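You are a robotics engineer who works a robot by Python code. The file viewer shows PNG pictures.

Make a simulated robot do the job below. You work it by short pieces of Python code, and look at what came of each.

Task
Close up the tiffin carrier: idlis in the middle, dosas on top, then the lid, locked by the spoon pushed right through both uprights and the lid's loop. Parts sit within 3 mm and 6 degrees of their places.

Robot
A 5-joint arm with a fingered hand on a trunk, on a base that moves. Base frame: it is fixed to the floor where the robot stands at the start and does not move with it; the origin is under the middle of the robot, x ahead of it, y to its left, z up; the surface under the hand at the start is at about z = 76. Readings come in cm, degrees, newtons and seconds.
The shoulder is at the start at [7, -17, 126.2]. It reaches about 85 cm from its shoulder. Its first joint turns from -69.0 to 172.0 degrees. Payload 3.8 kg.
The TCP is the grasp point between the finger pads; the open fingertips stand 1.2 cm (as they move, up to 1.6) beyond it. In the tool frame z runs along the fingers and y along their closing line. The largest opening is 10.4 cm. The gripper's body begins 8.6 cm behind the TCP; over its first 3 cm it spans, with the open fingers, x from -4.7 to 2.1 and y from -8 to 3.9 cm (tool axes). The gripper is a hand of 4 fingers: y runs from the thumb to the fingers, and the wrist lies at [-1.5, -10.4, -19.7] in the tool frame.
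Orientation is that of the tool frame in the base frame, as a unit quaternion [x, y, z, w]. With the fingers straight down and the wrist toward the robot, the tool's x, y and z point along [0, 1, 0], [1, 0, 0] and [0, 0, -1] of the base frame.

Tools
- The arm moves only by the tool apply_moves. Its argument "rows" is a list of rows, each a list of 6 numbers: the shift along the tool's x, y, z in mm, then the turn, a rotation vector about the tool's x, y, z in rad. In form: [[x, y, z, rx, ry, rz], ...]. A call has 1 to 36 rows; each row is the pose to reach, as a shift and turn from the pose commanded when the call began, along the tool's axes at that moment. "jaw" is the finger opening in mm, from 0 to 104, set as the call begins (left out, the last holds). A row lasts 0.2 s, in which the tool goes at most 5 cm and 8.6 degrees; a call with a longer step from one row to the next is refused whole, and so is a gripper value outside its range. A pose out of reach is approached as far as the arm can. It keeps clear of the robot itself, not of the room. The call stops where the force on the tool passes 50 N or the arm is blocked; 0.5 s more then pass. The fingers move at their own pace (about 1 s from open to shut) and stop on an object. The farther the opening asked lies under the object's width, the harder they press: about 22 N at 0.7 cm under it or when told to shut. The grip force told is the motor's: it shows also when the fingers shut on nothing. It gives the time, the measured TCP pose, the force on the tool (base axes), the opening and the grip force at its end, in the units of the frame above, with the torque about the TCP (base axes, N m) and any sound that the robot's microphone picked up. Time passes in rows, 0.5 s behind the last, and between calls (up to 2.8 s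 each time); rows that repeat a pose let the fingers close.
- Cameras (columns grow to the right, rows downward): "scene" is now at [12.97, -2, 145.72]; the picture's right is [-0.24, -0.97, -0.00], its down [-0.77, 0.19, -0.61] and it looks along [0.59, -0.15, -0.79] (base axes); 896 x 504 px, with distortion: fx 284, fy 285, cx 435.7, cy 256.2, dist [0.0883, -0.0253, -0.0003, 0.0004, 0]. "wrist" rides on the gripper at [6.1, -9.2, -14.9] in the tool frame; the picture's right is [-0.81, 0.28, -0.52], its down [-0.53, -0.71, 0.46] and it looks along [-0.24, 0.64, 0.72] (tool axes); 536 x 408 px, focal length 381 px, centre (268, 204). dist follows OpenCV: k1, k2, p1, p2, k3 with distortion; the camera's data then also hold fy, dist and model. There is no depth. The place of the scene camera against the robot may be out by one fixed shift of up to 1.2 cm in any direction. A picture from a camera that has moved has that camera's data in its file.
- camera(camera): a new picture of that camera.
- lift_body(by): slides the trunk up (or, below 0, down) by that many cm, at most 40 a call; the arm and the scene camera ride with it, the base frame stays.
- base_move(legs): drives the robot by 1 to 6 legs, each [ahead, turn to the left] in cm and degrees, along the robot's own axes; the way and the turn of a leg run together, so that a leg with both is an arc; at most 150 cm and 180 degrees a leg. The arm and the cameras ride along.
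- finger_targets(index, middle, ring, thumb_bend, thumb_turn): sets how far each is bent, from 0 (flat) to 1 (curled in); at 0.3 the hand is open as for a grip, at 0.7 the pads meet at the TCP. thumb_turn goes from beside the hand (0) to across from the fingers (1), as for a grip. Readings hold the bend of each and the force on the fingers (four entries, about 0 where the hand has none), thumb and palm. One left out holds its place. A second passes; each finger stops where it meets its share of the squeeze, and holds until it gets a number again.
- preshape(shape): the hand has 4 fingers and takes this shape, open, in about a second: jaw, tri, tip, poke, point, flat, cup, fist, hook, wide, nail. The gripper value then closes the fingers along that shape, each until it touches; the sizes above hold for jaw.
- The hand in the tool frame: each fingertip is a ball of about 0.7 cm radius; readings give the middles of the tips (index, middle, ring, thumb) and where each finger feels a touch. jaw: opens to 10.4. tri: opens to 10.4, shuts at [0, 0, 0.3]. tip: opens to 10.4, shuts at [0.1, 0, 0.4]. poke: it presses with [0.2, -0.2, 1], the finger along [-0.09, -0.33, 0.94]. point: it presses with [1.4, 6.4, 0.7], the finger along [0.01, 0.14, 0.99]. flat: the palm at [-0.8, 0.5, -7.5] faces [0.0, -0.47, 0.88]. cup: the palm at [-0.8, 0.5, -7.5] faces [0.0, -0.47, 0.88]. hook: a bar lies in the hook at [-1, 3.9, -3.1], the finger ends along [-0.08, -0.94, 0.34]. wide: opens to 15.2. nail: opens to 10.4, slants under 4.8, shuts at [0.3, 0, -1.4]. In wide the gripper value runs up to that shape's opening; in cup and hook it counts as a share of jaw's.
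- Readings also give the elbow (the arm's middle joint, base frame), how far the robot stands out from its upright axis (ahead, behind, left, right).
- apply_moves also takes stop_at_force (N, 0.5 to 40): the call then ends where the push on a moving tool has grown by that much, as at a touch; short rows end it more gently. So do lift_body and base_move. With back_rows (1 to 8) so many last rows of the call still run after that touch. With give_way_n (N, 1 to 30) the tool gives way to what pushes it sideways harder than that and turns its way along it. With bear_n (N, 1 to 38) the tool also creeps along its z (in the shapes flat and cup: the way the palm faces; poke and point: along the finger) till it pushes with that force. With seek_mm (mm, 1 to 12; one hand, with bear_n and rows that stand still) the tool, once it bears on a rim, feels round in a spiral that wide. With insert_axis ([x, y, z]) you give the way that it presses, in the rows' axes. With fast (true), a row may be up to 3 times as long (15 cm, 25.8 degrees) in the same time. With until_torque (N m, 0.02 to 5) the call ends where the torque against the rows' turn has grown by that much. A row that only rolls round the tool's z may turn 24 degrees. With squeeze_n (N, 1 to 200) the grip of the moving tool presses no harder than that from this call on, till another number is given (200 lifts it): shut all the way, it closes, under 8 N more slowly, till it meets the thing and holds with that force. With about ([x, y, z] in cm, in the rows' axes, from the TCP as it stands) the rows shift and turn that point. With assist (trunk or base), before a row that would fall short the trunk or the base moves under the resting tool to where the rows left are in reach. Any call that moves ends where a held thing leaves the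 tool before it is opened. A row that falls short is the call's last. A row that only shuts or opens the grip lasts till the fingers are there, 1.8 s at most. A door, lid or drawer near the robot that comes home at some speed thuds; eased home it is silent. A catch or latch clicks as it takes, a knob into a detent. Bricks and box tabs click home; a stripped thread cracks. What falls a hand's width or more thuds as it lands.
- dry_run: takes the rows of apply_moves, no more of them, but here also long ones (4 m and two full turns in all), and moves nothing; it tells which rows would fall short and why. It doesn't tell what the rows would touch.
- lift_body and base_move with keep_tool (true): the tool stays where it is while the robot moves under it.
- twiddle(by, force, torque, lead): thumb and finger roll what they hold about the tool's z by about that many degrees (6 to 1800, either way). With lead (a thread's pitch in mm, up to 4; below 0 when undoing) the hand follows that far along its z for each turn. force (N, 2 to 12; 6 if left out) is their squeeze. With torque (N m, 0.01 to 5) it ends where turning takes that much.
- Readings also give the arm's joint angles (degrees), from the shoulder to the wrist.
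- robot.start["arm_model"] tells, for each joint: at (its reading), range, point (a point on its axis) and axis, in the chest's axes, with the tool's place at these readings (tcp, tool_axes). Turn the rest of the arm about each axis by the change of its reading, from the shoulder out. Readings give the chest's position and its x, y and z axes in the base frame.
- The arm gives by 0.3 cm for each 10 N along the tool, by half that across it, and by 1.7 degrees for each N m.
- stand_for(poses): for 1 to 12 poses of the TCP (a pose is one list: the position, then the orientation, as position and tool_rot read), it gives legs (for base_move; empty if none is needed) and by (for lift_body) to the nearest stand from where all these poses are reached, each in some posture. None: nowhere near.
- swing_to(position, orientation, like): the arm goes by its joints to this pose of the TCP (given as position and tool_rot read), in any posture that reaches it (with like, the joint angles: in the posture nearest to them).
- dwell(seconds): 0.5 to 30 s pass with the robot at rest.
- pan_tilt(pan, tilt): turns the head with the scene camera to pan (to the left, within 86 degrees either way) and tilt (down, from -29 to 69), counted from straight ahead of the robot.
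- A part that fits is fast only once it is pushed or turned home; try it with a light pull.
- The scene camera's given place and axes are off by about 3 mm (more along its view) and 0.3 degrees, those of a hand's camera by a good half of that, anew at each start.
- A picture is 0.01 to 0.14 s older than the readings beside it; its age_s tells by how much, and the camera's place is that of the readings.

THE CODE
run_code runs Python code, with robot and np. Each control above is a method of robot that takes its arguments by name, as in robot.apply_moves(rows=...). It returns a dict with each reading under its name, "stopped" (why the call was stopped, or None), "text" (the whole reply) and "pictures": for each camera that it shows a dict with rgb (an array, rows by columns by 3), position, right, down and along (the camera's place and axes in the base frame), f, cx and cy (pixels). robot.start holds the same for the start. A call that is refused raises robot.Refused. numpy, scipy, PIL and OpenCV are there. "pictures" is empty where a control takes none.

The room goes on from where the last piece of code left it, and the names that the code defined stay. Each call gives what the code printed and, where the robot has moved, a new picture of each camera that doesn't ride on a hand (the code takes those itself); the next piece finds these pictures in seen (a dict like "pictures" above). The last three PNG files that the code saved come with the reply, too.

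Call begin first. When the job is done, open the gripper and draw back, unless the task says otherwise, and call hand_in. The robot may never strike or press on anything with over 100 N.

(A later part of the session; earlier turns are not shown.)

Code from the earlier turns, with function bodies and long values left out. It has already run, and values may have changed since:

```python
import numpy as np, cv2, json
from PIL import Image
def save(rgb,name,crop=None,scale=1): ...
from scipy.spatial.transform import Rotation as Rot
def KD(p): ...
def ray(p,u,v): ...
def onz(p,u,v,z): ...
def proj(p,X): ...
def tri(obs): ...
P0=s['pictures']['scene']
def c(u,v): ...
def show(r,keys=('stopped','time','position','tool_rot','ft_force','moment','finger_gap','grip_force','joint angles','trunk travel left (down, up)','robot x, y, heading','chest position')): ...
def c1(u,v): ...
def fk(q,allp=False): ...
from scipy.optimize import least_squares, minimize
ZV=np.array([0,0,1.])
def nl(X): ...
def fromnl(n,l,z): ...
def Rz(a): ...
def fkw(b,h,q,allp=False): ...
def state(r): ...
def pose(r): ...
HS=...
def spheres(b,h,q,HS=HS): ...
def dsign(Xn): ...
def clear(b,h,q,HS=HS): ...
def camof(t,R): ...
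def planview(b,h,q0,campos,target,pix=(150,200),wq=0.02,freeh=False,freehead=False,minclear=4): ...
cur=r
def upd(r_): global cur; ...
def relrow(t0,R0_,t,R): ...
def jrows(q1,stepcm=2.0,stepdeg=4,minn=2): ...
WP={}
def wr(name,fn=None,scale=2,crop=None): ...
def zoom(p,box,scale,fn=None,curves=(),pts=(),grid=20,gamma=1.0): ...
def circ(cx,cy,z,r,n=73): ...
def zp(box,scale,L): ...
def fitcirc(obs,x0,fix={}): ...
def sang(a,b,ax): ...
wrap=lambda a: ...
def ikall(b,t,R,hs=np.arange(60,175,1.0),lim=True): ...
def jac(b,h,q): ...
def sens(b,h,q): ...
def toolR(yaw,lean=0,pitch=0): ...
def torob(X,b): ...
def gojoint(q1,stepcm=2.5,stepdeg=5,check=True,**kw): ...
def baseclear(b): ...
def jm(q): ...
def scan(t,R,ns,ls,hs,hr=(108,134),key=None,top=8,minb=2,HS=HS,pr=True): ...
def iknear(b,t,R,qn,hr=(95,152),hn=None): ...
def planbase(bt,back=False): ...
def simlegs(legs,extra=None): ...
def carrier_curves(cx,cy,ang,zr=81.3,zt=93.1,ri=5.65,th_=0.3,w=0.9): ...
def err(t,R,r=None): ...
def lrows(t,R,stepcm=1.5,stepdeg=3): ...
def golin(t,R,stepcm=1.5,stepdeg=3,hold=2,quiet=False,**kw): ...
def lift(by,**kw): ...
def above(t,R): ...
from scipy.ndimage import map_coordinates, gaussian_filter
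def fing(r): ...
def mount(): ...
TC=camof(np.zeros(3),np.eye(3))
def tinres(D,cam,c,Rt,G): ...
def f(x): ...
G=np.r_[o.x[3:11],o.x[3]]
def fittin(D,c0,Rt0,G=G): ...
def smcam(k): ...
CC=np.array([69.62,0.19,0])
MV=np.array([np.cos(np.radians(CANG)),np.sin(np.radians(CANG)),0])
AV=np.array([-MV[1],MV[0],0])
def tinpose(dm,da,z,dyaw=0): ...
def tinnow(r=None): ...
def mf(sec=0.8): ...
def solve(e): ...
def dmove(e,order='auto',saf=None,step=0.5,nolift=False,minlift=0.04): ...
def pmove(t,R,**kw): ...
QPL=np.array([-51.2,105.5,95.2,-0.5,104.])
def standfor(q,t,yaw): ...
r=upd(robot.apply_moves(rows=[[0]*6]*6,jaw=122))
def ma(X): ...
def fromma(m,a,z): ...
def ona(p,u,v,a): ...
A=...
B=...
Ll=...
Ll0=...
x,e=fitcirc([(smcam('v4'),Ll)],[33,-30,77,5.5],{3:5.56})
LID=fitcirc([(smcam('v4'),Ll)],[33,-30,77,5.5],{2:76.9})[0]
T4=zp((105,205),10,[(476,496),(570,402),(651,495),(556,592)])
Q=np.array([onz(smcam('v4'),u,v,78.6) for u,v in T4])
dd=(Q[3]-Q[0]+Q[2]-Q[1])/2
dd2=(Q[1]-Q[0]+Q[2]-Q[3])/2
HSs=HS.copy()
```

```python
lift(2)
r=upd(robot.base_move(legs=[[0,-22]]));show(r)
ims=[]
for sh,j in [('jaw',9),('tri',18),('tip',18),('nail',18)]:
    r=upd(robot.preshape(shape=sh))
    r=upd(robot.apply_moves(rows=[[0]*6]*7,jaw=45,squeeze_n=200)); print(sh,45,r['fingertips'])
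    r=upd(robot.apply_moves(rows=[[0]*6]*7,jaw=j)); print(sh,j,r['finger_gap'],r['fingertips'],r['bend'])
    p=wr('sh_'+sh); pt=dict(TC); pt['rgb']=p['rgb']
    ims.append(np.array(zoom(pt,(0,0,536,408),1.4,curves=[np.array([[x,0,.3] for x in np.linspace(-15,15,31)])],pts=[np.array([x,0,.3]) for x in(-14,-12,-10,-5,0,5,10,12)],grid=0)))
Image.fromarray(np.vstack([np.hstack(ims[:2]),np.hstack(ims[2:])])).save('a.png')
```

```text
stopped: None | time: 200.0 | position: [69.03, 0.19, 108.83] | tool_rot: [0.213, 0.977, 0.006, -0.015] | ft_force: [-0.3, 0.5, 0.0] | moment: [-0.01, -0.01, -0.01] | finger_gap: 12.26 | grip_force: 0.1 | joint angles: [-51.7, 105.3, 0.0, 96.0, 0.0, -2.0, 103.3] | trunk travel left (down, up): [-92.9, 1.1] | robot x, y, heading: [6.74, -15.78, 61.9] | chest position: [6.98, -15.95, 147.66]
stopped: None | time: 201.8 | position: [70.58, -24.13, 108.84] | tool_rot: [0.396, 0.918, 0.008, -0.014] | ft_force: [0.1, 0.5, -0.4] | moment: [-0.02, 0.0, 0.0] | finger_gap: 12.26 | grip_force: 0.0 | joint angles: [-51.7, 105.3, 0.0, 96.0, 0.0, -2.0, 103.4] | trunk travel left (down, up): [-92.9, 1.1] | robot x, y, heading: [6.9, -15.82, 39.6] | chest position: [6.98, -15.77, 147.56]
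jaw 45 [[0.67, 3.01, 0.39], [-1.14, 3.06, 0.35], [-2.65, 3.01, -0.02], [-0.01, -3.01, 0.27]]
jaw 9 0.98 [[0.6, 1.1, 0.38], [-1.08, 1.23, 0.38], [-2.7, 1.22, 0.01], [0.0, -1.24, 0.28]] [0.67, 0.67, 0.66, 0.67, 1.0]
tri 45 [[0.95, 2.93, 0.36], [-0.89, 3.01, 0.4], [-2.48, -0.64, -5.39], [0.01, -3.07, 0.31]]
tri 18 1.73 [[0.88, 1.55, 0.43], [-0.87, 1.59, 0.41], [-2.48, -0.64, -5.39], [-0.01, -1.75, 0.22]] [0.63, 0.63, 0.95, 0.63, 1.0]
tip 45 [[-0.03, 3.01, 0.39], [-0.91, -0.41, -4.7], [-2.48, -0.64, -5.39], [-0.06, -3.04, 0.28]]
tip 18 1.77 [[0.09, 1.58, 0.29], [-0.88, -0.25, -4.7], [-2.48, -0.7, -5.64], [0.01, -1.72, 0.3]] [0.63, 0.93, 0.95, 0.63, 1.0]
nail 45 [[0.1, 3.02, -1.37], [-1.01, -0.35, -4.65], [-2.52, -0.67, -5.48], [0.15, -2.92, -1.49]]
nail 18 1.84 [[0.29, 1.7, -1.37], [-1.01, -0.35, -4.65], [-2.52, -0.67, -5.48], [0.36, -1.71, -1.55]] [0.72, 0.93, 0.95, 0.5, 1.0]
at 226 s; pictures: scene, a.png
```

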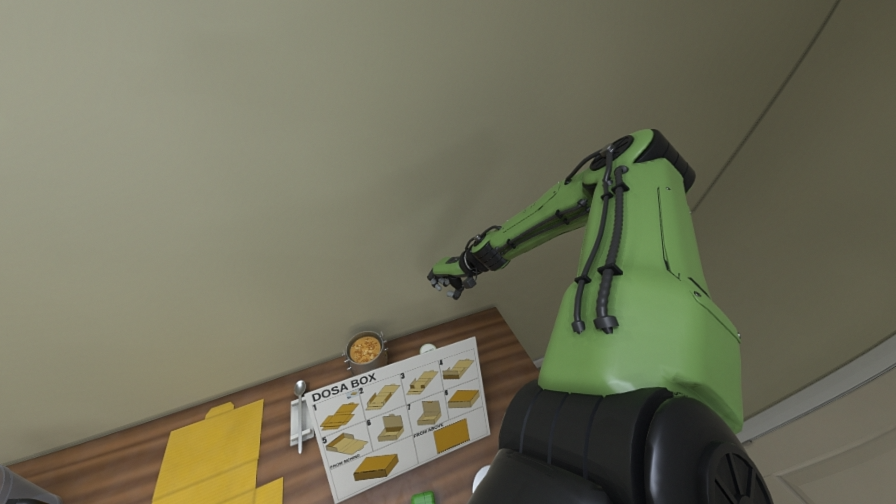

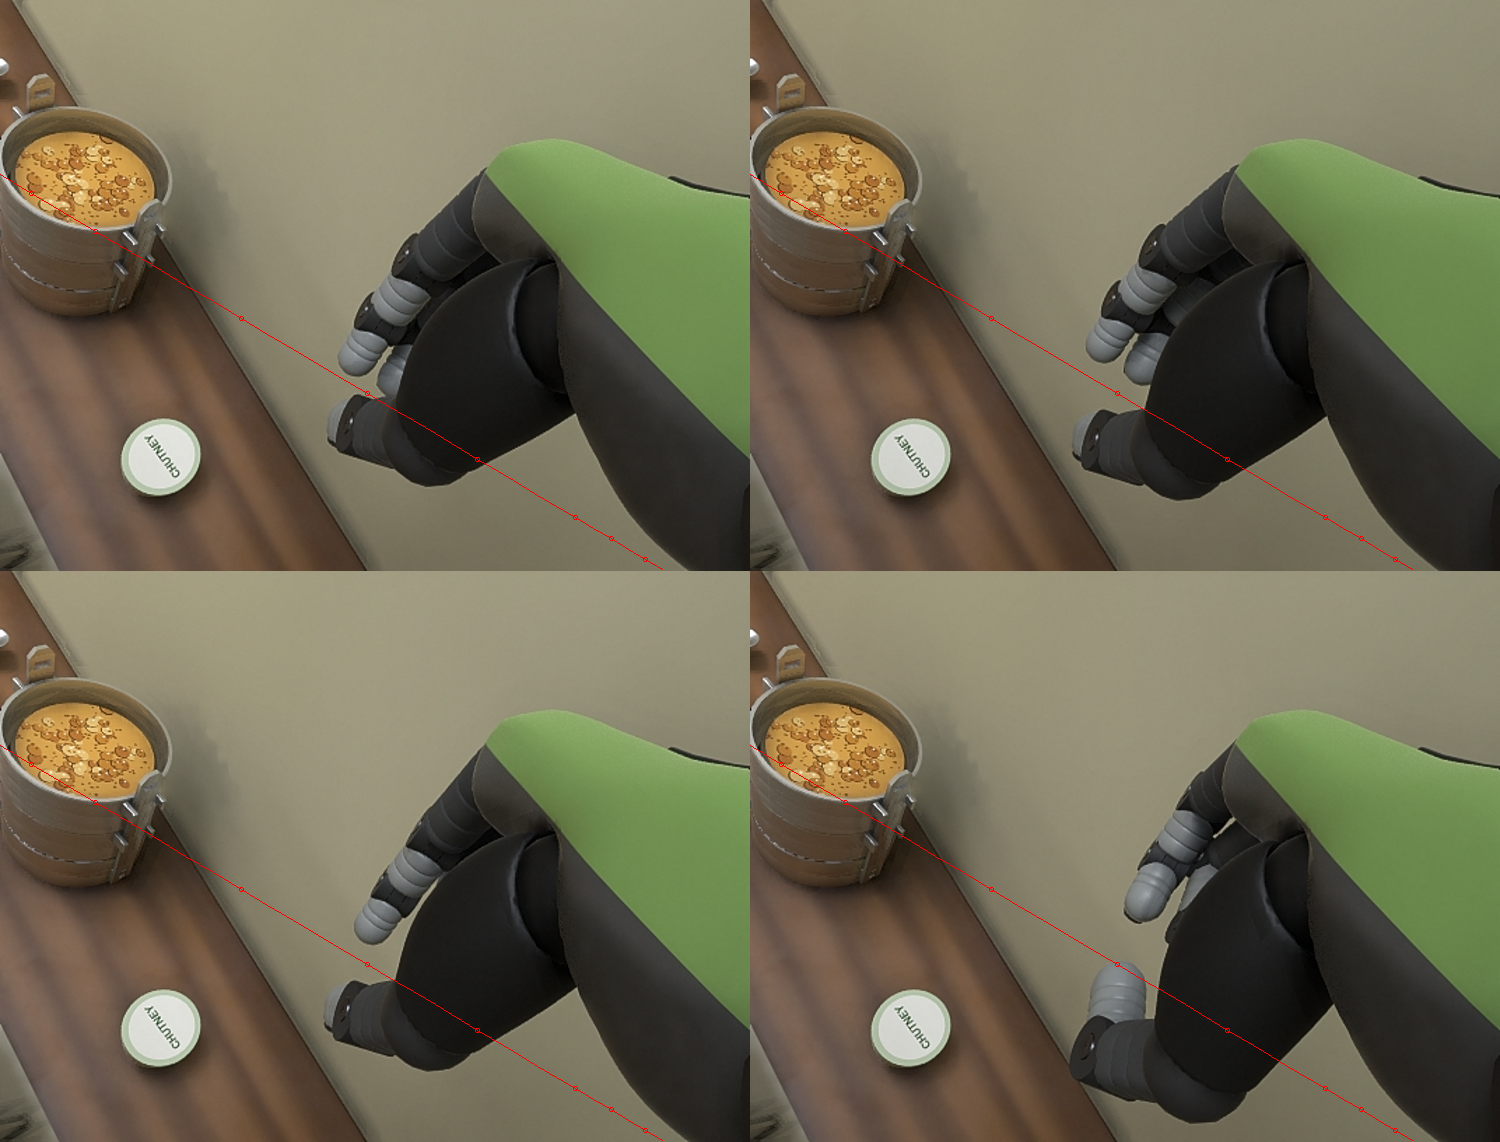

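```python
print('lid pick'); _=scan(np.r_[LID[:2],78.2],toolR(42.2,8),np.arange(-40,-5,5),np.arange(-60,10,5),np.arange(0,80,10),hr=(112,135),HS=HSs,top=6)
print('spoon',[nl(tri([(smcam(k),u/2,v/2) for k,u,v in L])[0]) for L in ([('q7',299,106),('e7',200,384),('v3',66,133)],[('q7',409,133),('e7',279,387),('v3',153,145)])], nl(onz(smcam('d0'),486/2,477/2,78.3)))
SPN=fromnl(65,8.5,78.6)
for nm,yaw in (('L',-79.3),('R',100.7)):
  for lean in (-15,0,15):
    print('spoon pick',nm,lean); _=scan(SPN,toolR(yaw,lean),np.arange(-8,17,4),np.arange(-50,70,6),np.arange(-90,121,15),hr=(100,146),HS=HSs,top=3)
```

```text
lid pick
267
    sign=6.7 wall=43.8 bc=29.0 n=-20 l=-15 hd=30 h=119.4 q=[-53.  98. 114. -10.  93.] sh=[-0.4 -0.7  1.   0.  -0.  -0. ] sj=1.7 jm=13.0
    sign=6.7 wall=43.8 bc=29.1 n=-20 l=-10 hd=30 h=122.0 q=[-54.  92. 105.  -1.  87.] sh=[-0.5 -0.5  1.  -0.  -0.1 -0. ] sj=1.7 jm=12.0
    sign=6.7 wall=43.8 bc=29.3 n=-25 l=-20 hd=40 h=120.8 q=[-52.  93. 109. -12.  97.] sh=[-0.4 -0.7  1.   0.  -0.  -0. ] sj=1.8 jm=14.0
    sign=6.7 wall=43.8 bc=33.0 n=-40 l=-40 hd=70 h=122.2 q=[-54.  91.  89.  -9. 118.] sh=[-0.4 -0.6  1.   0.  -0.  -0. ] sj=2.1 jm=12.0
    sign=6.7 wall=43.8 bc=32.6 n=-25 l=-15 hd=40 h=123.5 q=[-53.  87. 101.  -3.  90.] sh=[-0.5 -0.6  1.   0.  -0.1 -0. ] sj=1.6 jm=13.0
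    sign=6.7 wall=43.8 bc=34.6 n=-35 l=-25 hd=50 h=119.6 q=[-52.  97.  96.  -4. 109.] sh=[-0.5 -0.6  1.  -0.1 -0.  -0. ] sj=1.7 jm=14.0
spoon [array([66.482,  8.362, 78.908]), array([71.155,  8.267, 78.942])] [51.511  8.133 78.3  ]
spoon pick L -15
10
    sign=5.4 wall=-0.1 bc=6.6 n=0 l=-2 hd=75 h=127.7 q=[  45.   35.   18. -100.  116.] sh=[-1.7 -1.3  1.   0.8 -0.5  0.2] sj=3.6 jm=15.0
    sign=7.6 wall=-0.1 bc=8.1 n=-4 l=4 hd=75 h=124.5 q=[ 46.  43.  15. -98. 108.] sh=[-2.  -1.1  1.   0.7 -0.7  0.3] sj=3.2 jm=13.0
    sign=7.8 wall=-0.1 bc=2.6 n=4 l=-2 hd=75 h=133.8 q=[ 44.  31.   9. -90. 120.] sh=[-1.1 -0.8  1.   0.4 -0.5  0.2] sj=3.3 jm=7.0
spoon pick L 0
14
    sign=9.3 wall=3.6 bc=2.6 n=4 l=4 hd=75 h=142.5 q=[ 27.  29.  18. -75. 134.] sh=[-0.8 -0.7  1.   0.5 -0.1  0.1] sj=3.5 jm=16.0
    sign=9.2 wall=3.6 bc=5.7 n=0 l=4 hd=75 h=138.4 q=[ 31.  33.  17. -78. 129.] sh=[-1.  -0.7  1.   0.5 -0.2  0.2] sj=3.4 jm=15.0
    sign=8.7 wall=3.6 bc=8.1 n=-4 l=4 hd=75 h=133.3 q=[ 35.  37.  19. -83. 124.] sh=[-1.3 -0.9  1.   0.6 -0.3  0.2] sj=3.2 jm=17.0
spoon pick L 15
24
    sign=8.1 wall=7.7 bc=3.8 n=0 l=-8 hd=90 h=138.7 q=[ 26.  35.  18. -75. 150.] sh=[-0.8 -0.8  1.   0.5  0.   0.2] sj=3.2 jm=16.0
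    sign=10.3 wall=7.7 bc=6.4 n=-8 l=10 hd=75 h=135.1 q=[ 23.  40.  26. -72. 136.] sh=[-1.1 -0.8  1.   0.6  0.   0.2] sj=2.8 jm=24.0
    sign=8.5 wall=7.7 bc=7.8 n=-4 l=-8 hd=90 h=134.5 q=[ 31.  39.  16. -76. 145.] sh=[-1.  -0.9  1.   0.5 -0.1  0.3] sj=2.6 jm=14.0
spoon pick R -15
88
    sign=1.7 wall=8.5 bc=2.2 n=8 l=-2 hd=60 h=113.2 q=[-47. 113. 113.  -9.  72.] sh=[-0.1 -1.   1.  -0.1  0.  -0. ] sj=2.5 jm=19.0
    sign=1.4 wall=8.5 bc=2.6 n=4 l=-14 hd=75 h=114.6 q=[-49. 110. 101.  -6.  81.] sh=[-0.1 -0.9  1.  -0.2 -0.  -0. ] sj=2.2 jm=17.0
    sign=1.2 wall=8.5 bc=2.6 n=4 l=-8 hd=75 h=119.5 q=[-50.  97.  99.  -5.  68.] sh=[-0.1 -0.8  1.  -0.  -0.  -0. ] sj=2.1 jm=16.0
spoon pick R 0
70
    sign=5.1 wall=6.2 bc=2.2 n=8 l=-2 hd=60 h=112.3 q=[-48. 117. 103.  13.  85.] sh=[-0.3 -1.1  1.  -0.1 -0.2 -0.1] sj=2.1 jm=18.0
    sign=4.5 wall=6.2 bc=2.6 n=4 l=-8 hd=75 h=118.0 q=[-52. 103.  89.  17.  82.] sh=[-0.4 -0.8  1.  -0.  -0.2 -0.1] sj=2.1 jm=14.0
    sign=4.3 wall=6.2 bc=2.6 n=4 l=-14 hd=75 h=113.0 q=[-49. 112.  90.  16.  92.] sh=[-0.4 -1.   1.  -0.1 -0.3 -0.1] sj=2.1 jm=17.0
spoon pick R 15
36
    sign=5.3 wall=1.2 bc=2.6 n=4 l=-8 hd=75 h=113.5 q=[-52. 106.  78.  40.  94.] sh=[-0.7 -1.   1.  -0.  -0.4 -0.2] sj=2.3 jm=14.0
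    sign=5.4 wall=1.2 bc=2.6 n=4 l=-2 hd=75 h=117.6 q=[-55.  99.  74.  42.  86.] sh=[-0.7 -0.7  1.  -0.  -0.4 -0.2] sj=2.3 jm=11.0
    sign=5.9 wall=1.2 bc=2.2 n=8 l=-2 hd=60 h=107.5 q=[-46. 119.  92.  37.  97.] sh=[-0.7 -1.5  1.  -0.1 -0.5 -0.2] sj=2.3 jm=20.0
at 226 s; pictures: none, as the robot has not moved
```

```python
bl=np.r_[fromnl(-22,-15.5,0)[:2],38]
h1,q1=iknear(bl,np.r_[LID[:2],78.2],toolR(42.2,6),QPL);print(h1,q1,sens(bl,h1,q1))
for n_,l_,hd in [(4,2,45),(4,2,50),(4,-3,50),(4,-3,55),(5,0,45)]:
    bq=np.r_[fromnl(n_,l_,0)[:2],hd];x=iknear(bq,CC+[0,0,91.7],toolR(21.8,6),QPL)
    if x: print(n_,l_,hd,x,clear(bq,*x,HSs),baseclear(bq),sens(bq,*x)[0])
r=upd(robot.preshape(shape='tip'))
legs=planbase(bl,back=True);print(legs,simlegs(legs))
r=upd(robot.base_move(legs=legs));show(r)
b,h,q=state(cur)
h1,q1=iknear(b,np.r_[LID[:2],78.2],toolR(42.2,6),QPL);print(h1,q1)
gojoint(q1)
lift(88-cur['position'][2])
robot.pan_tilt(pan=-35,tilt=45)
wr('l0','a.png')
```

```text
123.68155127306648 [-53.706  86.14  107.398 -10.051  86.365] (array([-0.429, -0.655,  1.   ,  0.081, -0.086, -0.017]), np.float64(1.7318784885484642))
4 2 45 (np.float64(131.1801317997289), array([-57.154, 110.964,  98.116, -17.989, 133.431])) {'sign': np.float64(4.230770078972752), 'wall': np.float64(2.8962188575593872), 'table': np.float64(14.504087736137285)} 5.353983489734119 [-0.366 -0.375  1.    -0.247  0.181 -0.096]
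4 2 50 (np.float64(133.91021669906252), array([-56.734, 100.92 ,  95.67 , -18.053, 127.468])) {'sign': np.float64(4.232330041448209), 'wall': np.float64(2.8947013192445867), 'table': np.float64(14.505396458739275)} 5.353983489734119 [-0.389 -0.437  1.    -0.107  0.115 -0.033]
4 -3 50 (np.float64(132.24812734445578), array([-59.073, 110.897, 100.5  , -23.527, 137.695])) {'sign': np.float64(4.230930531330291), 'wall': np.float64(2.8960196873210835), 'table': np.float64(14.504197339986112)} 8.829248273809041 [-0.244 -0.341  1.    -0.276  0.209 -0.103]
4 -3 55 (np.float64(134.72051817362714), array([-58.188, 100.467,  98.196, -23.493, 131.342])) {'sign': np.float64(4.232536867723612), 'wall': np.float64(2.894511770413911), 'table': np.float64(14.505550484282145)} 7.475773487609194 [-0.273 -0.441  1.    -0.112  0.147 -0.025]
5 0 45 (np.float64(130.96106791972935), array([-57.641, 113.524, 101.763, -21.82 , 136.031])) {'sign': np.float64(4.230392669008823), 'wall': np.float64(2.8964980524960824), 'table': np.float64(14.50368878555104)} 6.70121357435967 [-0.284 -0.364  1.    -0.286  0.215 -0.109]
[[0, -32.61826604648917], [-25.99797998505387, 0], [0, 30.91826604648918]] (array([-18.74 , -19.315,  38.   ]), {'sign': 7.1, 'wall': 4.3, 'table': 31.6, 'base': 12.0})
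stopped: None | time: 232.4 | position: [44.67, -29.09, 108.77] | tool_rot: [0.406, 0.914, 0.01, -0.014] | ft_force: [0.0, 0.9, 0.0] | moment: [-0.01, 0.01, -0.01] | finger_gap: 9.04 | grip_force: 0.1 | joint angles: [-51.8, 105.3, 0.0, 95.9, 0.0, -1.9, 103.4] | trunk travel left (down, up): [-92.9, 1.1] | robot x, y, heading: [-19.19, -19.14, 38.3] | chest position: [-18.74, -19.3, 147.71]
123.89964500038022 [-53.739  85.537 107.074  -9.902  86.001]
stopped: None | time: 234.4 | position: [33.12, -30.58, 101.91] | tool_rot: [0.408, 0.912, 0.019, -0.046] | ft_force: [1.0, 0.0, -0.1] | moment: [-0.01, -0.01, -0.02] | finger_gap: 9.04 | grip_force: 0.1 | joint angles: [-53.8, 85.8, 0.0, 107.3, 0.0, -10.4, 86.1] | trunk travel left (down, up): [-92.9, 1.1] | robot x, y, heading: [-19.19, -19.14, 38.3] | chest position: [-18.73, -19.28, 147.65]
stopped: None | time: 236.6 | position: [33.06, -30.7, 88.08] | tool_rot: [0.408, 0.911, 0.022, -0.05] | ft_force: [-0.2, 0.1, 0.4] | moment: [0.01, 0.02, 0.01] | finger_gap: 9.04 | grip_force: 0.0 | joint angles: [-53.7, 85.7, 0.0, 107.0, 0.0, -9.7, 86.4] | trunk travel left (down, up): [-79.0, 15.0] | robot x, y, heading: [-19.19, -19.14, 38.3] | chest position: [-18.81, -19.19, 133.78]
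at 238 s; pictures: scene, a.png
```

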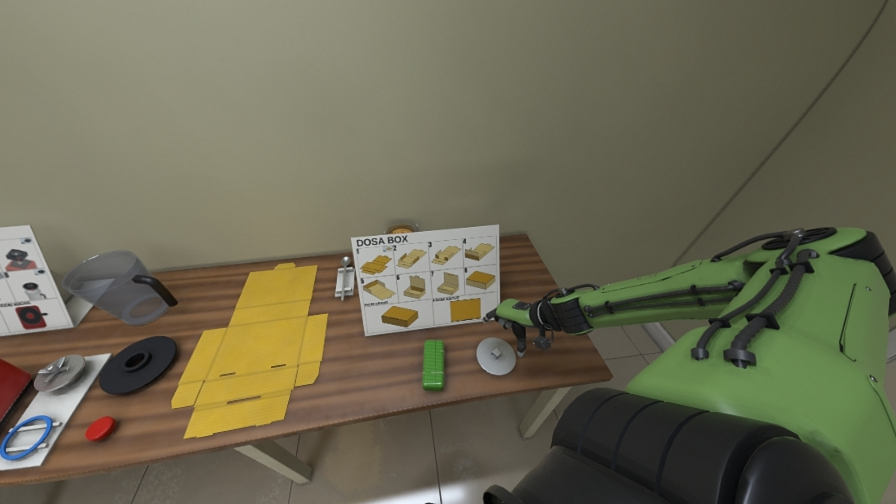

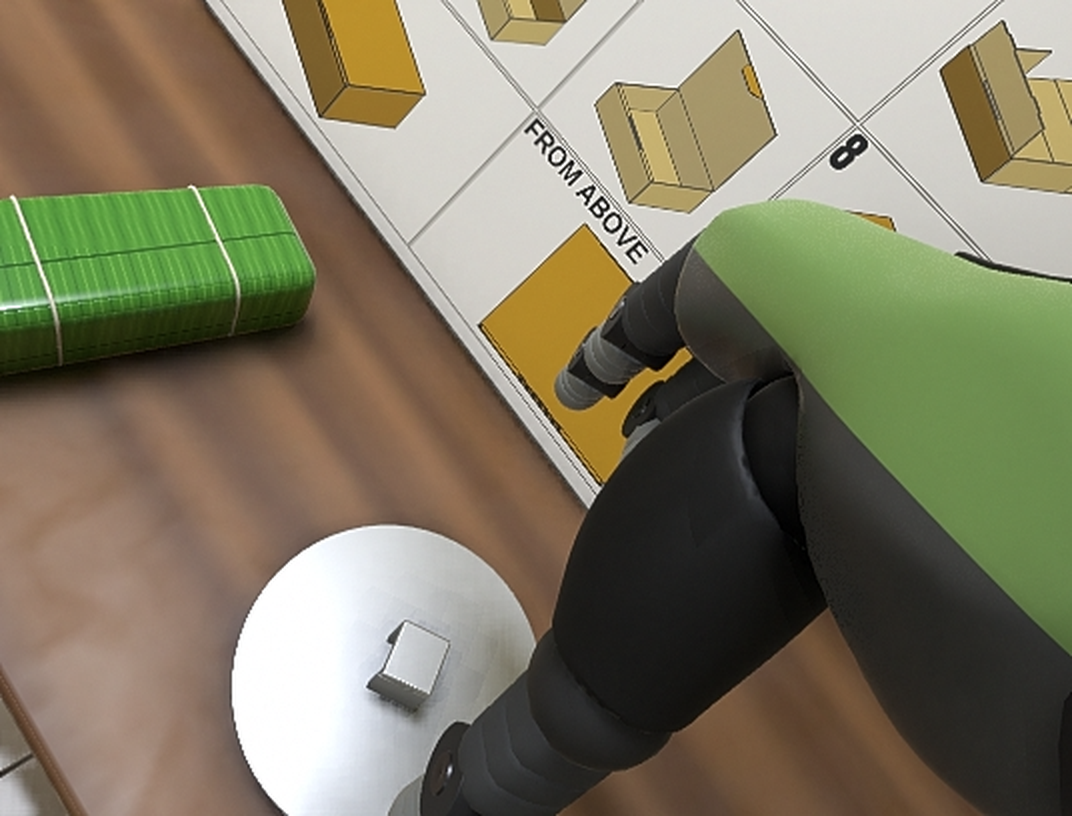

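```python
r=upd(robot.apply_moves(rows=[[0]*6]*6,jaw=45))
wr('l0')
lift(-6.5); wr('l1')
zoom(WP['l0'],(170,295,240,365),13,'a.png',gamma=1.3)
zoom(WP['l1'],(200,245,290,335),11,'b.png',gamma=1.3)
save(WP['l1']['rgb'],'c.png',None,2)
```

```text
stopped: None | time: 243.8 | position: [33.11, -30.71, 81.56] | tool_rot: [0.406, 0.912, 0.022, -0.049] | ft_force: [0.1, -1.2, 0.4] | moment: [0.01, 0.01, -0.02] | finger_gap: 4.39 | grip_force: 0.1 | joint angles: [-53.7, 85.6, 0.0, 107.0, 0.0, -9.8, 86.3] | trunk travel left (down, up): [-72.5, 21.5] | robot x, y, heading: [-19.19, -19.14, 38.3] | chest position: [-18.71, -19.25, 127.28]
at 244 s; pictures: scene, a.png, b.png, c.png
```

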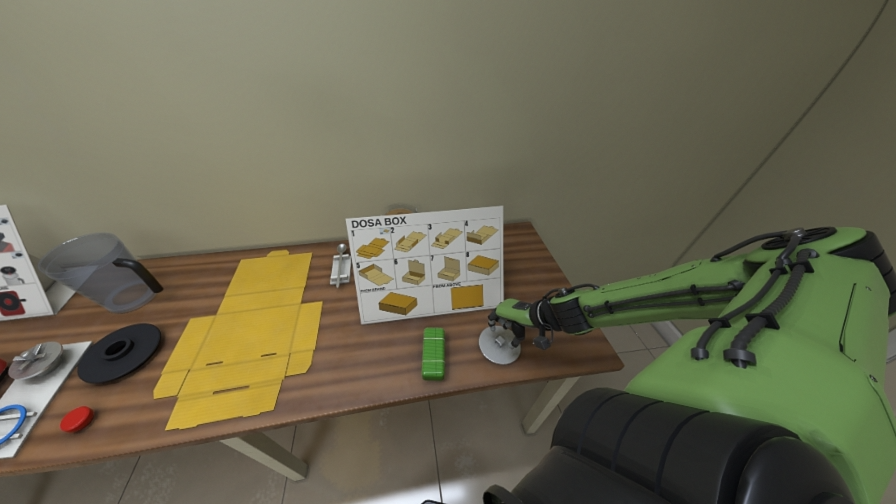

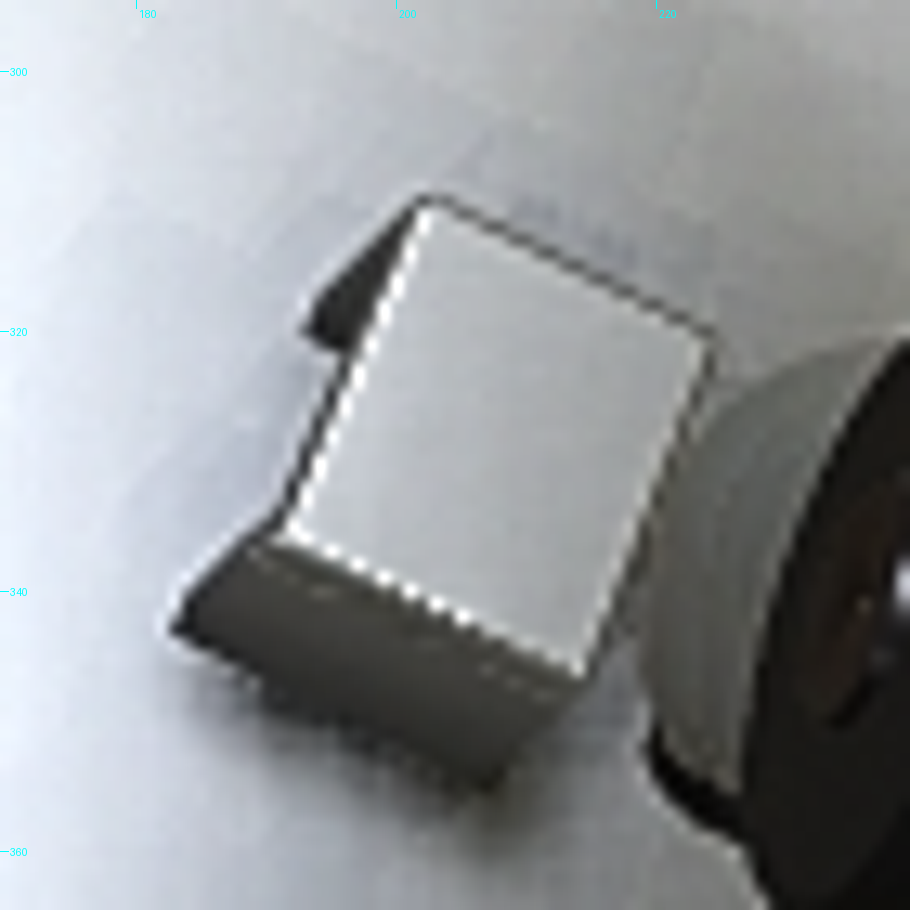

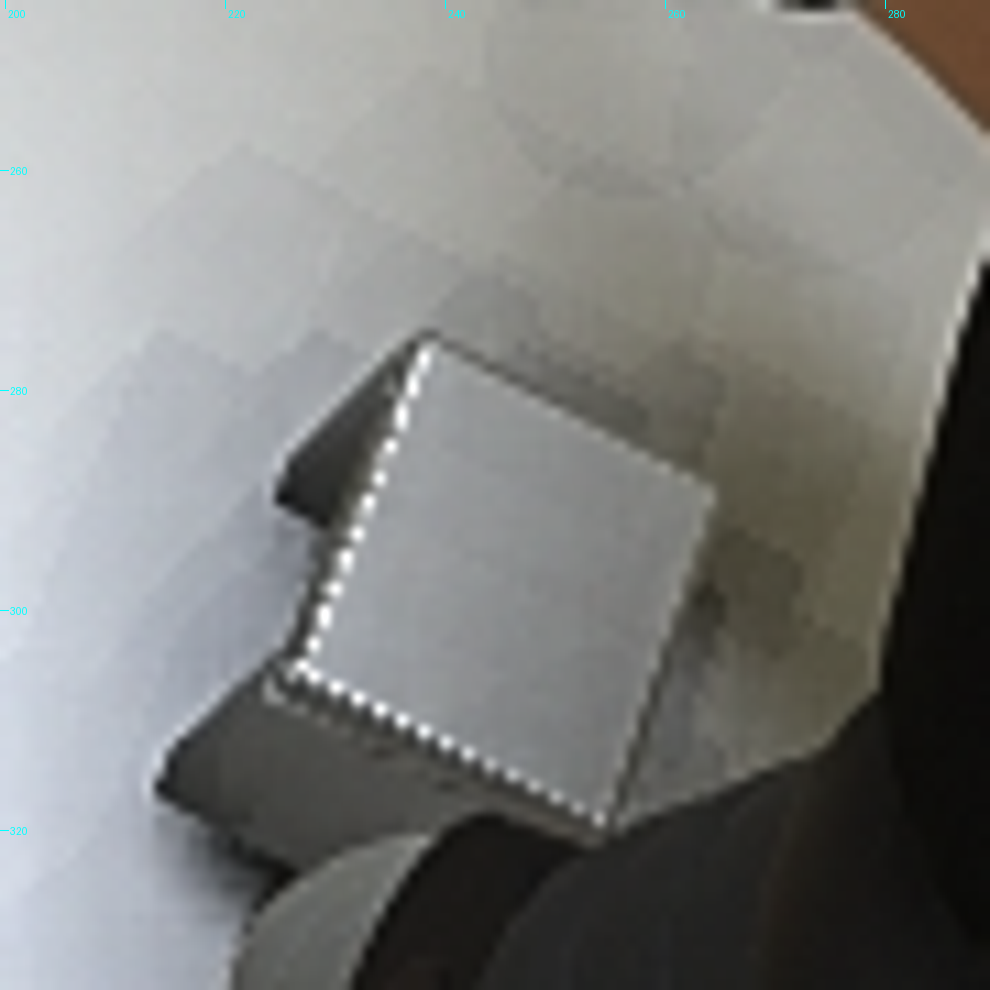

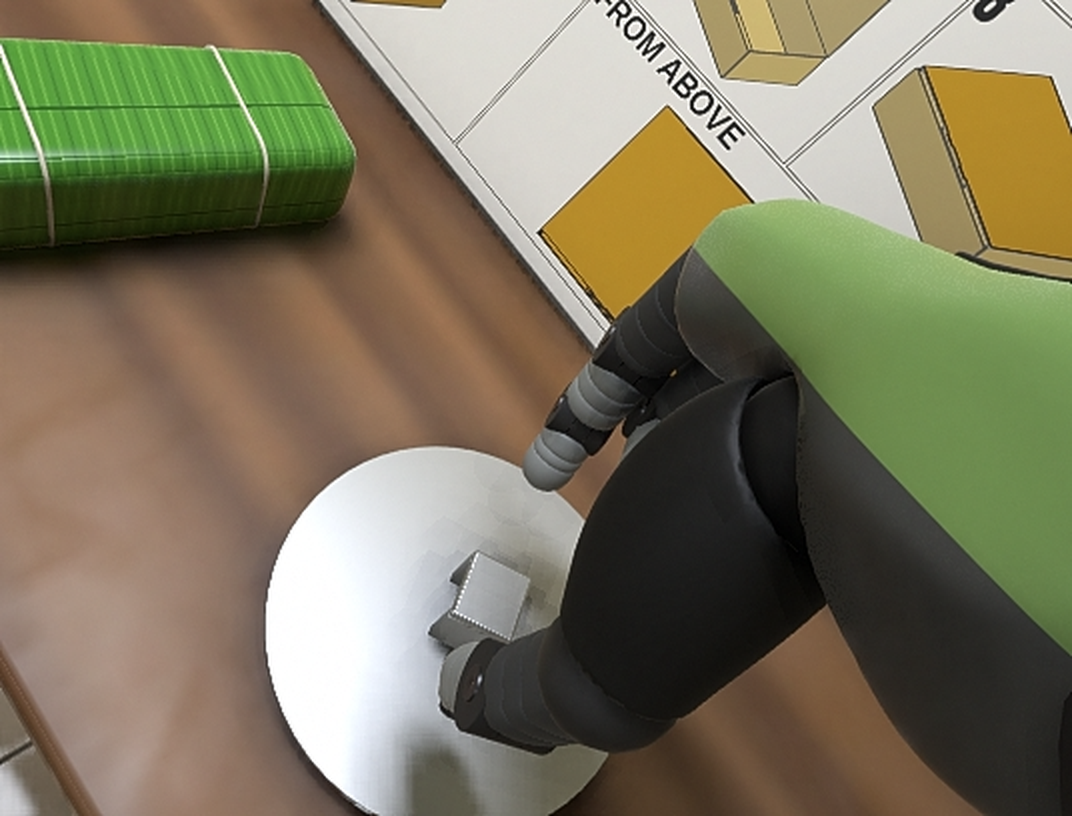

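```python
Ta=zp((170,295),13,[(284,536),(424,197),(716,333),(583,682),(168,631)])
Tb=zp((200,245),11,[(294,676),(427,334),(719,487),(609,832),(151,791)])
T4b=T4+zp((105,205),10,[(406,510)])
print([ (np.round(tri([(smcam('l0'),*a),(smcam('l1'),*b_)])[0],2)) for a,b_ in zip(Ta,Tb)])
T4r=[T4[0],T4[1],T4[2],T4[3],T4b[4]]
# corner order in v4: left, top, right, bottom
Qs=[tri([(smcam('l0'),*a),(smcam('l1'),*b_),(smcam('v4'),*c_),]) for a,b_,c_ in zip(Ta,Tb,T4r)]
for x in Qs: print(x)
for z in (78.2,78.4):
  for k,T in (('l0',Ta),('l1',Tb)):
    Q=np.array([onz(smcam(k),u,v,z) for u,v in T[:4]]);dd=(Q[3]-Q[0]+Q[2]-Q[1])/2;dd2=(Q[1]-Q[0]+Q[2]-Q[3])/2
    print(z,k,Q.mean(0),np.degrees(np.arctan2(dd[1],dd[0]))+90,np.degrees(np.arctan2(dd2[1],dd2[0])),np.linalg.norm(dd),np.linalg.norm(dd2))
Ll1=zp((0,0),2,[(435,446),(350,465),(290,525),(265,620),(290,730),(355,808),(520,465),(578,513),(603,760),(560,808)])
print(fitcirc([(smcam('l1'),Ll1)],[33,-30,77,5.5],{3:5.55}),fitcirc([(smcam('l1'),Ll1),(smcam('v4'),Ll)],[33,-30,77,5.5]))
```

```text
[array([ 32.06, -30.78,  78.76]), array([ 33.26, -29.58,  79.18]), array([ 34.58, -30.76,  78.8 ]), array([ 33.13, -32.05,  78.87]), array([ 31.86, -30.79,  77.21])]
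(array([ 32.422, -30.625,  77.825]), [0.08522519233856832, 0.07565098269396313, 0.08329583121463023])
(array([ 33.573, -29.41 ,  78.392]), [0.07813883049550266, 0.10201479840528596, 0.12671767416573407])
(array([ 34.714, -30.687,  78.437]), [0.08376208506572239, 0.07097957949985656, 0.12357409106235542])
(array([ 33.348, -31.968,  78.304]), [0.08559580279385536, 0.07562347855872932, 0.12081370181233608])
(array([ 32.262, -30.639,  76.077]), [0.0755597030006728, 0.08579486047296904, 0.0660104941624126])
78.2 l0 [ 33.552 -30.747  78.2  ] 42.059336513615264 42.36209541896135 1.7339104790286828 1.9356405078782337
78.2 l1 [ 33.638 -30.644  78.2  ] 41.69905361088915 42.09016788705813 1.7439743956955949 1.9712938851791195
78.4 l0 [ 33.471 -30.769  78.4  ] 42.05933651361527 42.362095418961374 1.7202153202666506 1.920351999975301
78.4 l1 [ 33.527 -30.674  78.4  ] 41.69905361088914 42.0901678870582 1.7253909962294687 1.9502882202887184
(array([ 33.296, -30.681,  76.86 ,   5.55 ]), np.float64(0.046109566298124356)) (array([ 33.173, -30.669,  76.951,   5.51 ]), np.float64(0.059393720370817665))
at 244 s; pictures: none, as the robot has not moved
```

```python
Rg=toolR(42.0,6); tg=np.array([33.3,-30.68,78.3])-0.3*Rg[:,2]*[1,1,0]
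pmove(tg+[0,0,2],Rg); print(err(tg+[0,0,2],Rg))
lift(tg[2]-cur['position'][2],stop_at_force=3); print(err(tg,Rg))
wr('l2')
r=upd(robot.apply_moves(rows=[[0]*6]*10,jaw=0,squeeze_n=5)); show(r); fing(r)
r=upd(robot.apply_moves(rows=[[0]*6]*4,jaw=0,squeeze_n=10)); show(r); fing(r)
wr('l3')
a=np.hstack([np.array(zoom(WP[k],(130,170,360,408),3)) for k in('l2','l3')]); Image.fromarray(a).save('a.png')
```

```text
[-0.029 -0.033 -0.05  -0.173 -0.199  0.098]
stopped: None | time: 247.2 | position: [33.31, -30.98, 78.32] | tool_rot: [0.407, 0.912, 0.023, -0.05] | ft_force: [0.6, -0.2, 0.3] | moment: [-0.01, 0.01, 0.03] | finger_gap: 4.39 | grip_force: 0.1 | joint angles: [-53.7, 85.9, 0.0, 106.7, 0.0, -9.4, 86.5] | trunk travel left (down, up): [-69.1, 24.9] | robot x, y, heading: [-19.19, -19.14, 38.3] | chest position: [-18.69, -19.16, 123.72]
[ 0.011  0.277 -0.02  -0.277 -0.153  0.103]
stopped: None | time: 250.3 | position: [33.29, -30.98, 78.32] | tool_rot: [0.407, 0.912, 0.023, -0.05] | ft_force: [-0.1, 0.2, -0.3] | moment: [0.0, -0.05, 0.01] | finger_gap: 1.72 | grip_force: 5.3 | joint angles: [-53.7, 85.8, 0.0, 106.7, 0.0, -9.5, 86.5] | trunk travel left (down, up): [-69.1, 24.9] | robot x, y, heading: [-19.19, -19.14, 38.3] | chest position: [-18.7, -19.16, 123.74]
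{'finger_gap': 1.72, 'grip_force': 5.3, 'bend': [0.63, 1.0, 1.0, 0.65, 1.0], 'finger forces': [4.9, 0.1, 0.0, 0.0, 4.8, 0.1], 'fingertips': [[0.03, 1.59, 0.42], [-0.86, -0.31, -5.71], [-2.49, -0.48, -6.38], [0.05, -1.51, 0.3]], 'touch': [[0.02, 1.12, 0.42], None, None, [-0.01, -0.87, 0.28]]}
stopped: None | time: 251.2 | position: [33.29, -30.97, 78.33] | tool_rot: [0.407, 0.912, 0.023, -0.05] | ft_force: [0.7, 0.8, -1.1] | moment: [0.01, -0.01, -0.03] | finger_gap: 1.3 | grip_force: 9.5 | joint angles: [-53.6, 85.8, 0.0, 106.7, 0.0, -9.5, 86.5] | trunk travel left (down, up): [-69.1, 24.9] | robot x, y, heading: [-19.19, -19.14, 38.3] | chest position: [-18.7, -19.16, 123.74]
{'finger_gap': 1.3, 'grip_force': 9.5, 'bend': [0.62, 1.0, 1.0, 0.66, 1.0], 'finger forces': [9.4, 0.1, 0.0, 0.0, 9.4, 0.0], 'fingertips': [[0.03, 1.59, 0.42], [-0.79, -0.32, -5.82], [-2.57, -0.37, -6.48], [0.0, -1.36, 0.32]], 'touch': [[-0.03, 1.11, 0.36], None, None, [0.03, -0.92, 0.28]]}
at 251 s; pictures: scene, a.png
```

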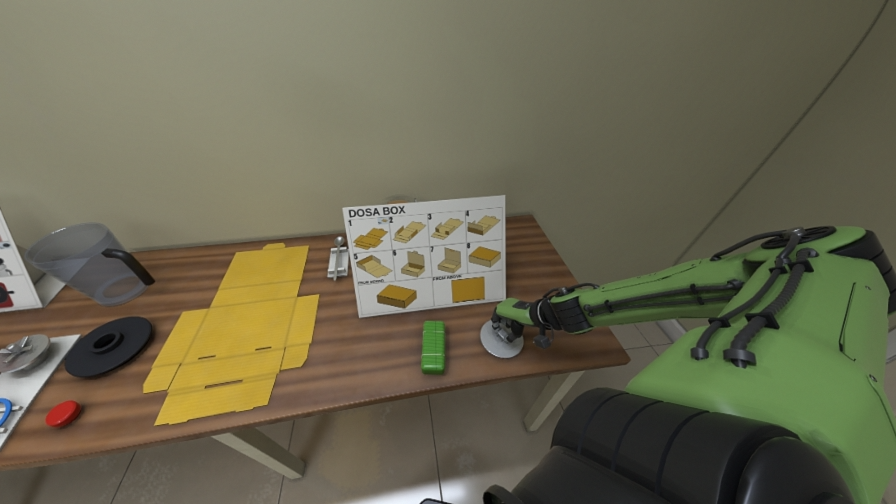

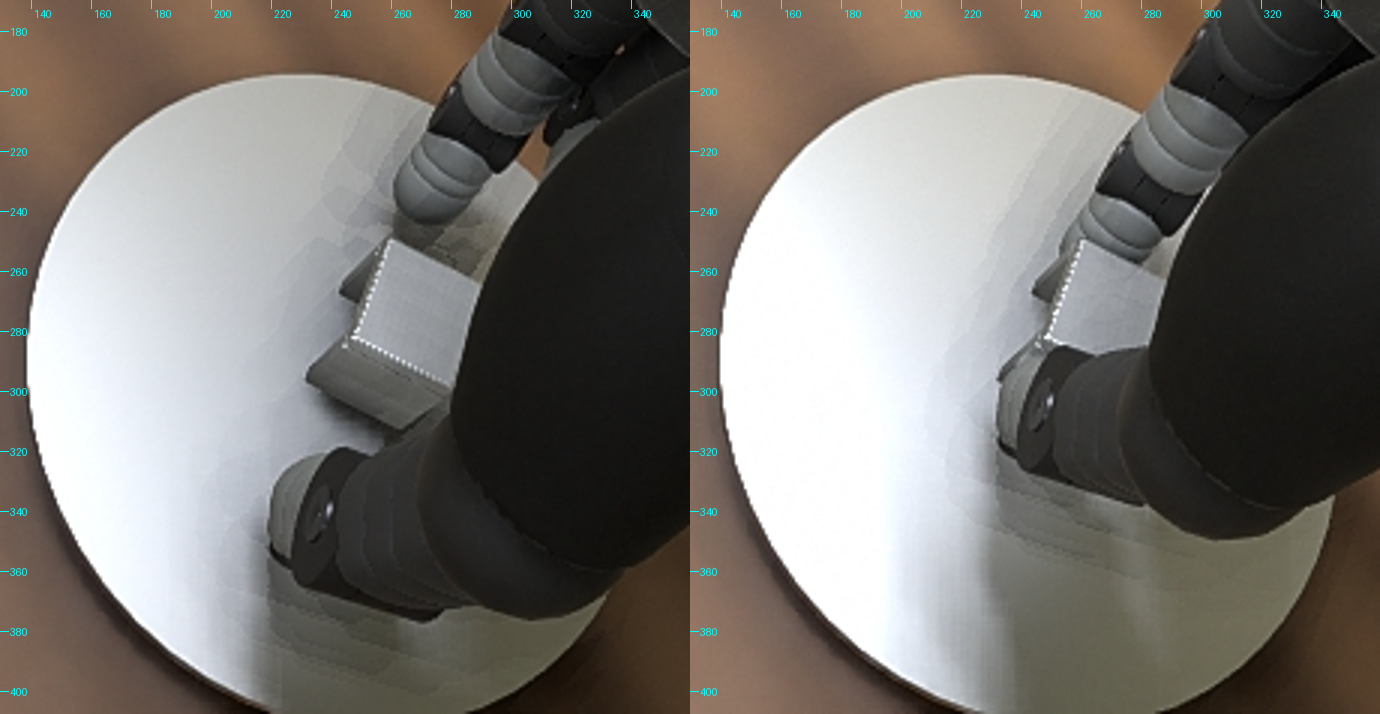

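```python
lift(3); print(mf()); wr('l4')
def edgepts(p,cam,curve,half=4,minmag=12,mask=None,pol=0):
    img=gaussian_filter(np.asarray(p['rgb']).astype(float),(.7,.7,0)); uv=proj(cam,curve); T=np.gradient(uv,axis=0); N=np.stack([T[:,1],-T[:,0]],1); N/=np.linalg.norm(N,axis=1)[:,None]
    ss=np.arange(-half,half+.01,.1); out=[]
    for x,n in zip(uv,N):
        if not(3<x[0]<img.shape[1]-4 and 3<x[1]<img.shape[0]-4) or (mask and not mask(*x)): continue
        Pp=x+ss[:,None]*n; V=np.stack([map_coordinates(img[...,c_],[Pp[:,1],Pp[:,0]],order=3,prefilter=False,mode='nearest') for c_ in range(3)],1)
        g=np.linalg.norm(np.gradient(V,.1,axis=0),axis=1); i=np.argmax(g)
        if g[i]>minmag and 0<i<len(ss)-1: out.append(Pp[i])
    return np.array(out)
def ring(c_,R,r,z=0,n=120):
    a=np.linspace(0,2*np.pi,n); return c_+np.stack([r*np.cos(a),r*np.sin(a),np.full(n,z)],1)@R.T
lidmask=lambda u,v:(u<272 and v<215) or (u<235) or (v>345 and u<345)
def fitlid(k,c0,R0_,r=5.53):
    for half in (8,3):
        E_=edgepts(WP[k],TC,ring(c0,R0_,r),half,mask=lidmask)
        f=lambda x:tinres(dict(out=E_),TC,c0+x[:3],R0_@Rot.from_rotvec([x[3],x[4],0]).as_matrix(),np.r_[r,G[1:]])
        o=least_squares(f,np.zeros(5),loss='soft_l1',f_scale=.02)
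        c0=c0+o.x[:3];R0_=R0_@Rot.from_rotvec([o.x[3],o.x[4],0]).as_matrix()
    t,R=pose(WP[k]['state']);print(k,len(E_),'rms',np.sqrt(np.mean(o.fun**2)).round(3),c0,'tilt',Rot.from_matrix(R@R0_).as_euler('ZYX',degrees=True))
    return c0,R0_
t3,R3=pose(WP['l3']['state']);cl0=R3.T@(np.array([33.3,-30.75,76.9])-t3);Rl0=R3.T@Rz(42.0)
cl3,Rl3=fitlid('l3',cl0,Rl0);cl4,Rl4=fitlid('l4',cl3,Rl3)
a=np.hstack([np.array(zoom(WP[k],(130,170,360,408),3)) for k in('l3','l4')]); Image.fromarray(a).save('a.png'); fing(cur)
```

```text
stopped: None | time: 252.3 | position: [33.36, -30.92, 81.17] | tool_rot: [0.407, 0.912, 0.023, -0.05] | ft_force: [0.8, -0.3, 0.0] | moment: [0.02, 0.01, 0.0] | finger_gap: 1.3 | grip_force: 10.0 | joint angles: [-53.7, 85.9, 0.0, 106.7, 0.0, -9.5, 86.6] | trunk travel left (down, up): [-72.1, 21.9] | robot x, y, heading: [-19.19, -19.14, 38.3] | chest position: [-18.7, -19.2, 126.85]
[-0.23  0.25 -0.5 ]
l3 73 rms 0.005 [-0.13   0.031  1.329] tilt [42.    -0.141  0.153]
l4 73 rms 0.005 [-0.125  0.013  1.351] tilt [42.005  0.878  0.457]
{'finger_gap': 1.3, 'grip_force': 9.9, 'bend': [0.62, 1.0, 1.0, 0.66, 1.0], 'finger forces': [9.2, 0.0, 0.1, 0.0, 9.2, 0.0], 'fingertips': [[0.03, 1.59, 0.42], [-0.79, -0.32, -5.82], [-2.57, -0.37, -6.48], [0.0, -1.36, 0.32]], 'touch': [[0.03, 1.06, 0.42], None, None, [0.0, -0.85, 0.24]]}
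at 253 s; pictures: scene, a.png
```

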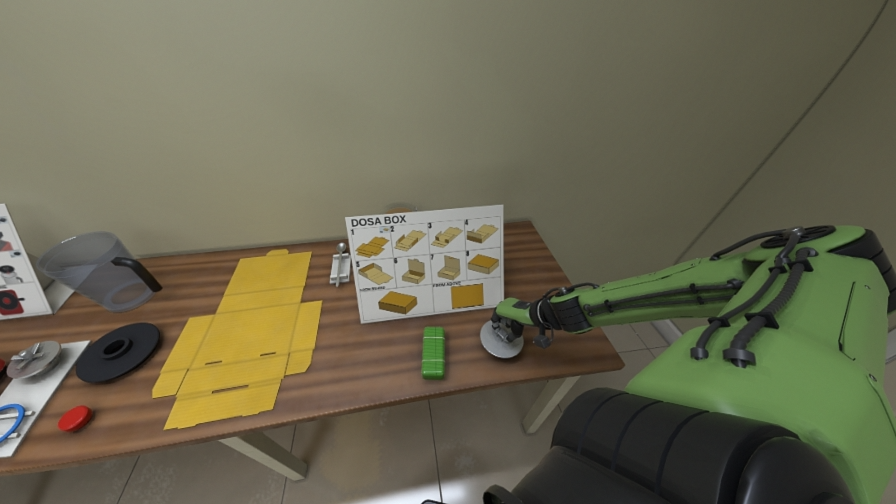

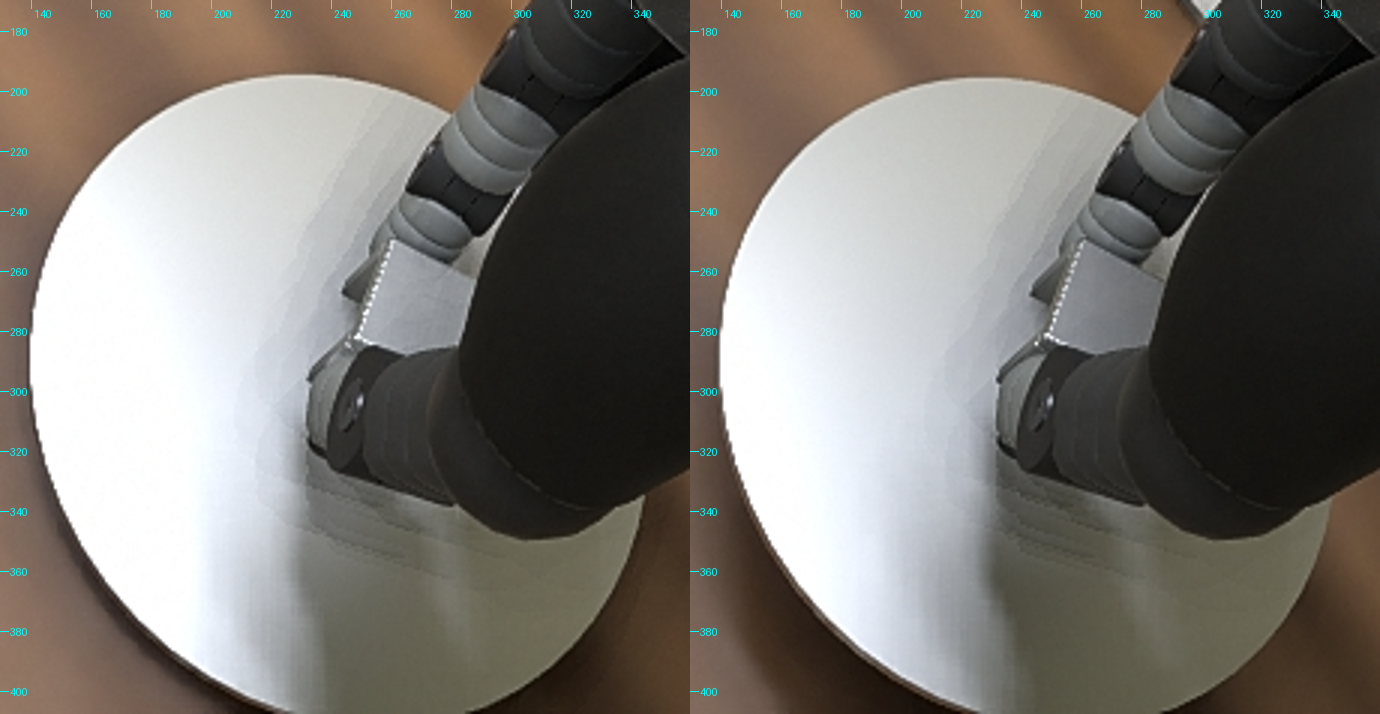

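```python
lift(21)
LIDS=np.array([[4.5*np.cos(a),4.5*np.sin(a),1.4,1.1] for a in np.arange(0,6.28,.4)])
HSbig=HS.copy(); 
bq=np.r_[fromnl(4,2,0)[:2],46]
h2,q2=iknear(bq,CC-2.2*MV+[0,0,91.7],toolR(21.8,6),QPL);print(h2,q2)
b,h,q=state(cur)
for f in np.linspace(0,1,6): t_,R_=fkw(b,h,q+(q2-q)*f); print(nl(t_),np.degrees(np.arccos(-R_[2,2])),clear(b,h,q+(q2-q)*f,np.r_[HSs,LIDS]))
gojoint(q2,stepcm=1.2,stepdeg=2.5)
HS=HSs
legs=planbase(bq);print(legs,simlegs(legs,LIDS))
wr('l5'); cl5,Rl5=fitlid('l5',cl4,Rl4)
```

```text
stopped: None | time: 256.0 | position: [33.31, -30.82, 102.15] | tool_rot: [0.408, 0.912, 0.021, -0.047] | ft_force: [-0.3, -0.2, -1.1] | moment: [0.02, -0.01, -0.02] | finger_gap: 1.38 | grip_force: 9.9 | joint angles: [-53.7, 86.0, 0.0, 106.8, 0.0, -9.8, 86.4] | trunk travel left (down, up): [-93.1, 0.9] | robot x, y, heading: [-19.19, -19.14, 38.3] | chest position: [-18.71, -19.22, 147.77]
132.77183963846358 [-56.358 104.889 101.013 -21.163 128.112]
[ 27.204 -36.298 102.184] 5.825284198258692 {'sign': np.float64(17.068861698503394), 'wall': np.float64(43.56591155750938), 'table': np.float64(23.235038497358694)}
[ 29.054 -37.205 102.791] 5.954580486462403 {'sign': np.float64(15.70164658483698), 'wall': np.float64(41.754185058392295), 'table': np.float64(23.8337228745795)}
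[ 31.05  -37.923 103.55 ] 5.973217053010333 {'sign': np.float64(14.3330832490057), 'wall': np.float64(39.87585157151164), 'table': np.float64(24.589914904722413)}
[ 33.177 -38.436 104.458] 5.81471719478727 {'sign': np.float64(12.970424644284803), 'wall': np.float64(37.94318777091945), 'table': np.float64(25.50960013368333)}
[ 35.414 -38.729 105.511] 5.673456442031125 {'sign': np.float64(11.578813326011268), 'wall': np.float64(35.970175530478066), 'table': np.float64(26.575186972256923)}
[ 37.739 -38.785 106.706] 5.998764719504369 {'sign': np.float64(10.126722460323386), 'wall': np.float64(33.8713946771308), 'table': np.float64(27.744307922219)}
stopped: None | time: 259.6 | position: [44.09, -31.3, 106.76] | tool_rot: [0.614, 0.788, 0.031, -0.043] | ft_force: [-0.1, -0.2, -0.5] | moment: [0.0, -0.02, -0.02] | finger_gap: 1.48 | grip_force: 10.0 | joint angles: [-56.2, 104.8, 0.0, 101.2, 0.0, -21.1, 127.8] | trunk travel left (down, up): [-93.1, 0.9] | robot x, y, heading: [-19.19, -19.14, 38.3] | chest position: [-18.74, -19.15, 147.98]
[[0, 6.1275078723704155], [31.22527992926288, 0], [0, 1.5724921276295731]] (array([ 3.559,  2.708, 46.   ]), {'sign': 1.4, 'wall': 5.1, 'table': 28.0, 'base': 5.4})
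l5 64 rms 0.014 [-0.097 -0.034  1.311] tilt [14.262  0.457  0.998]
at 260 s; pictures: scene
```

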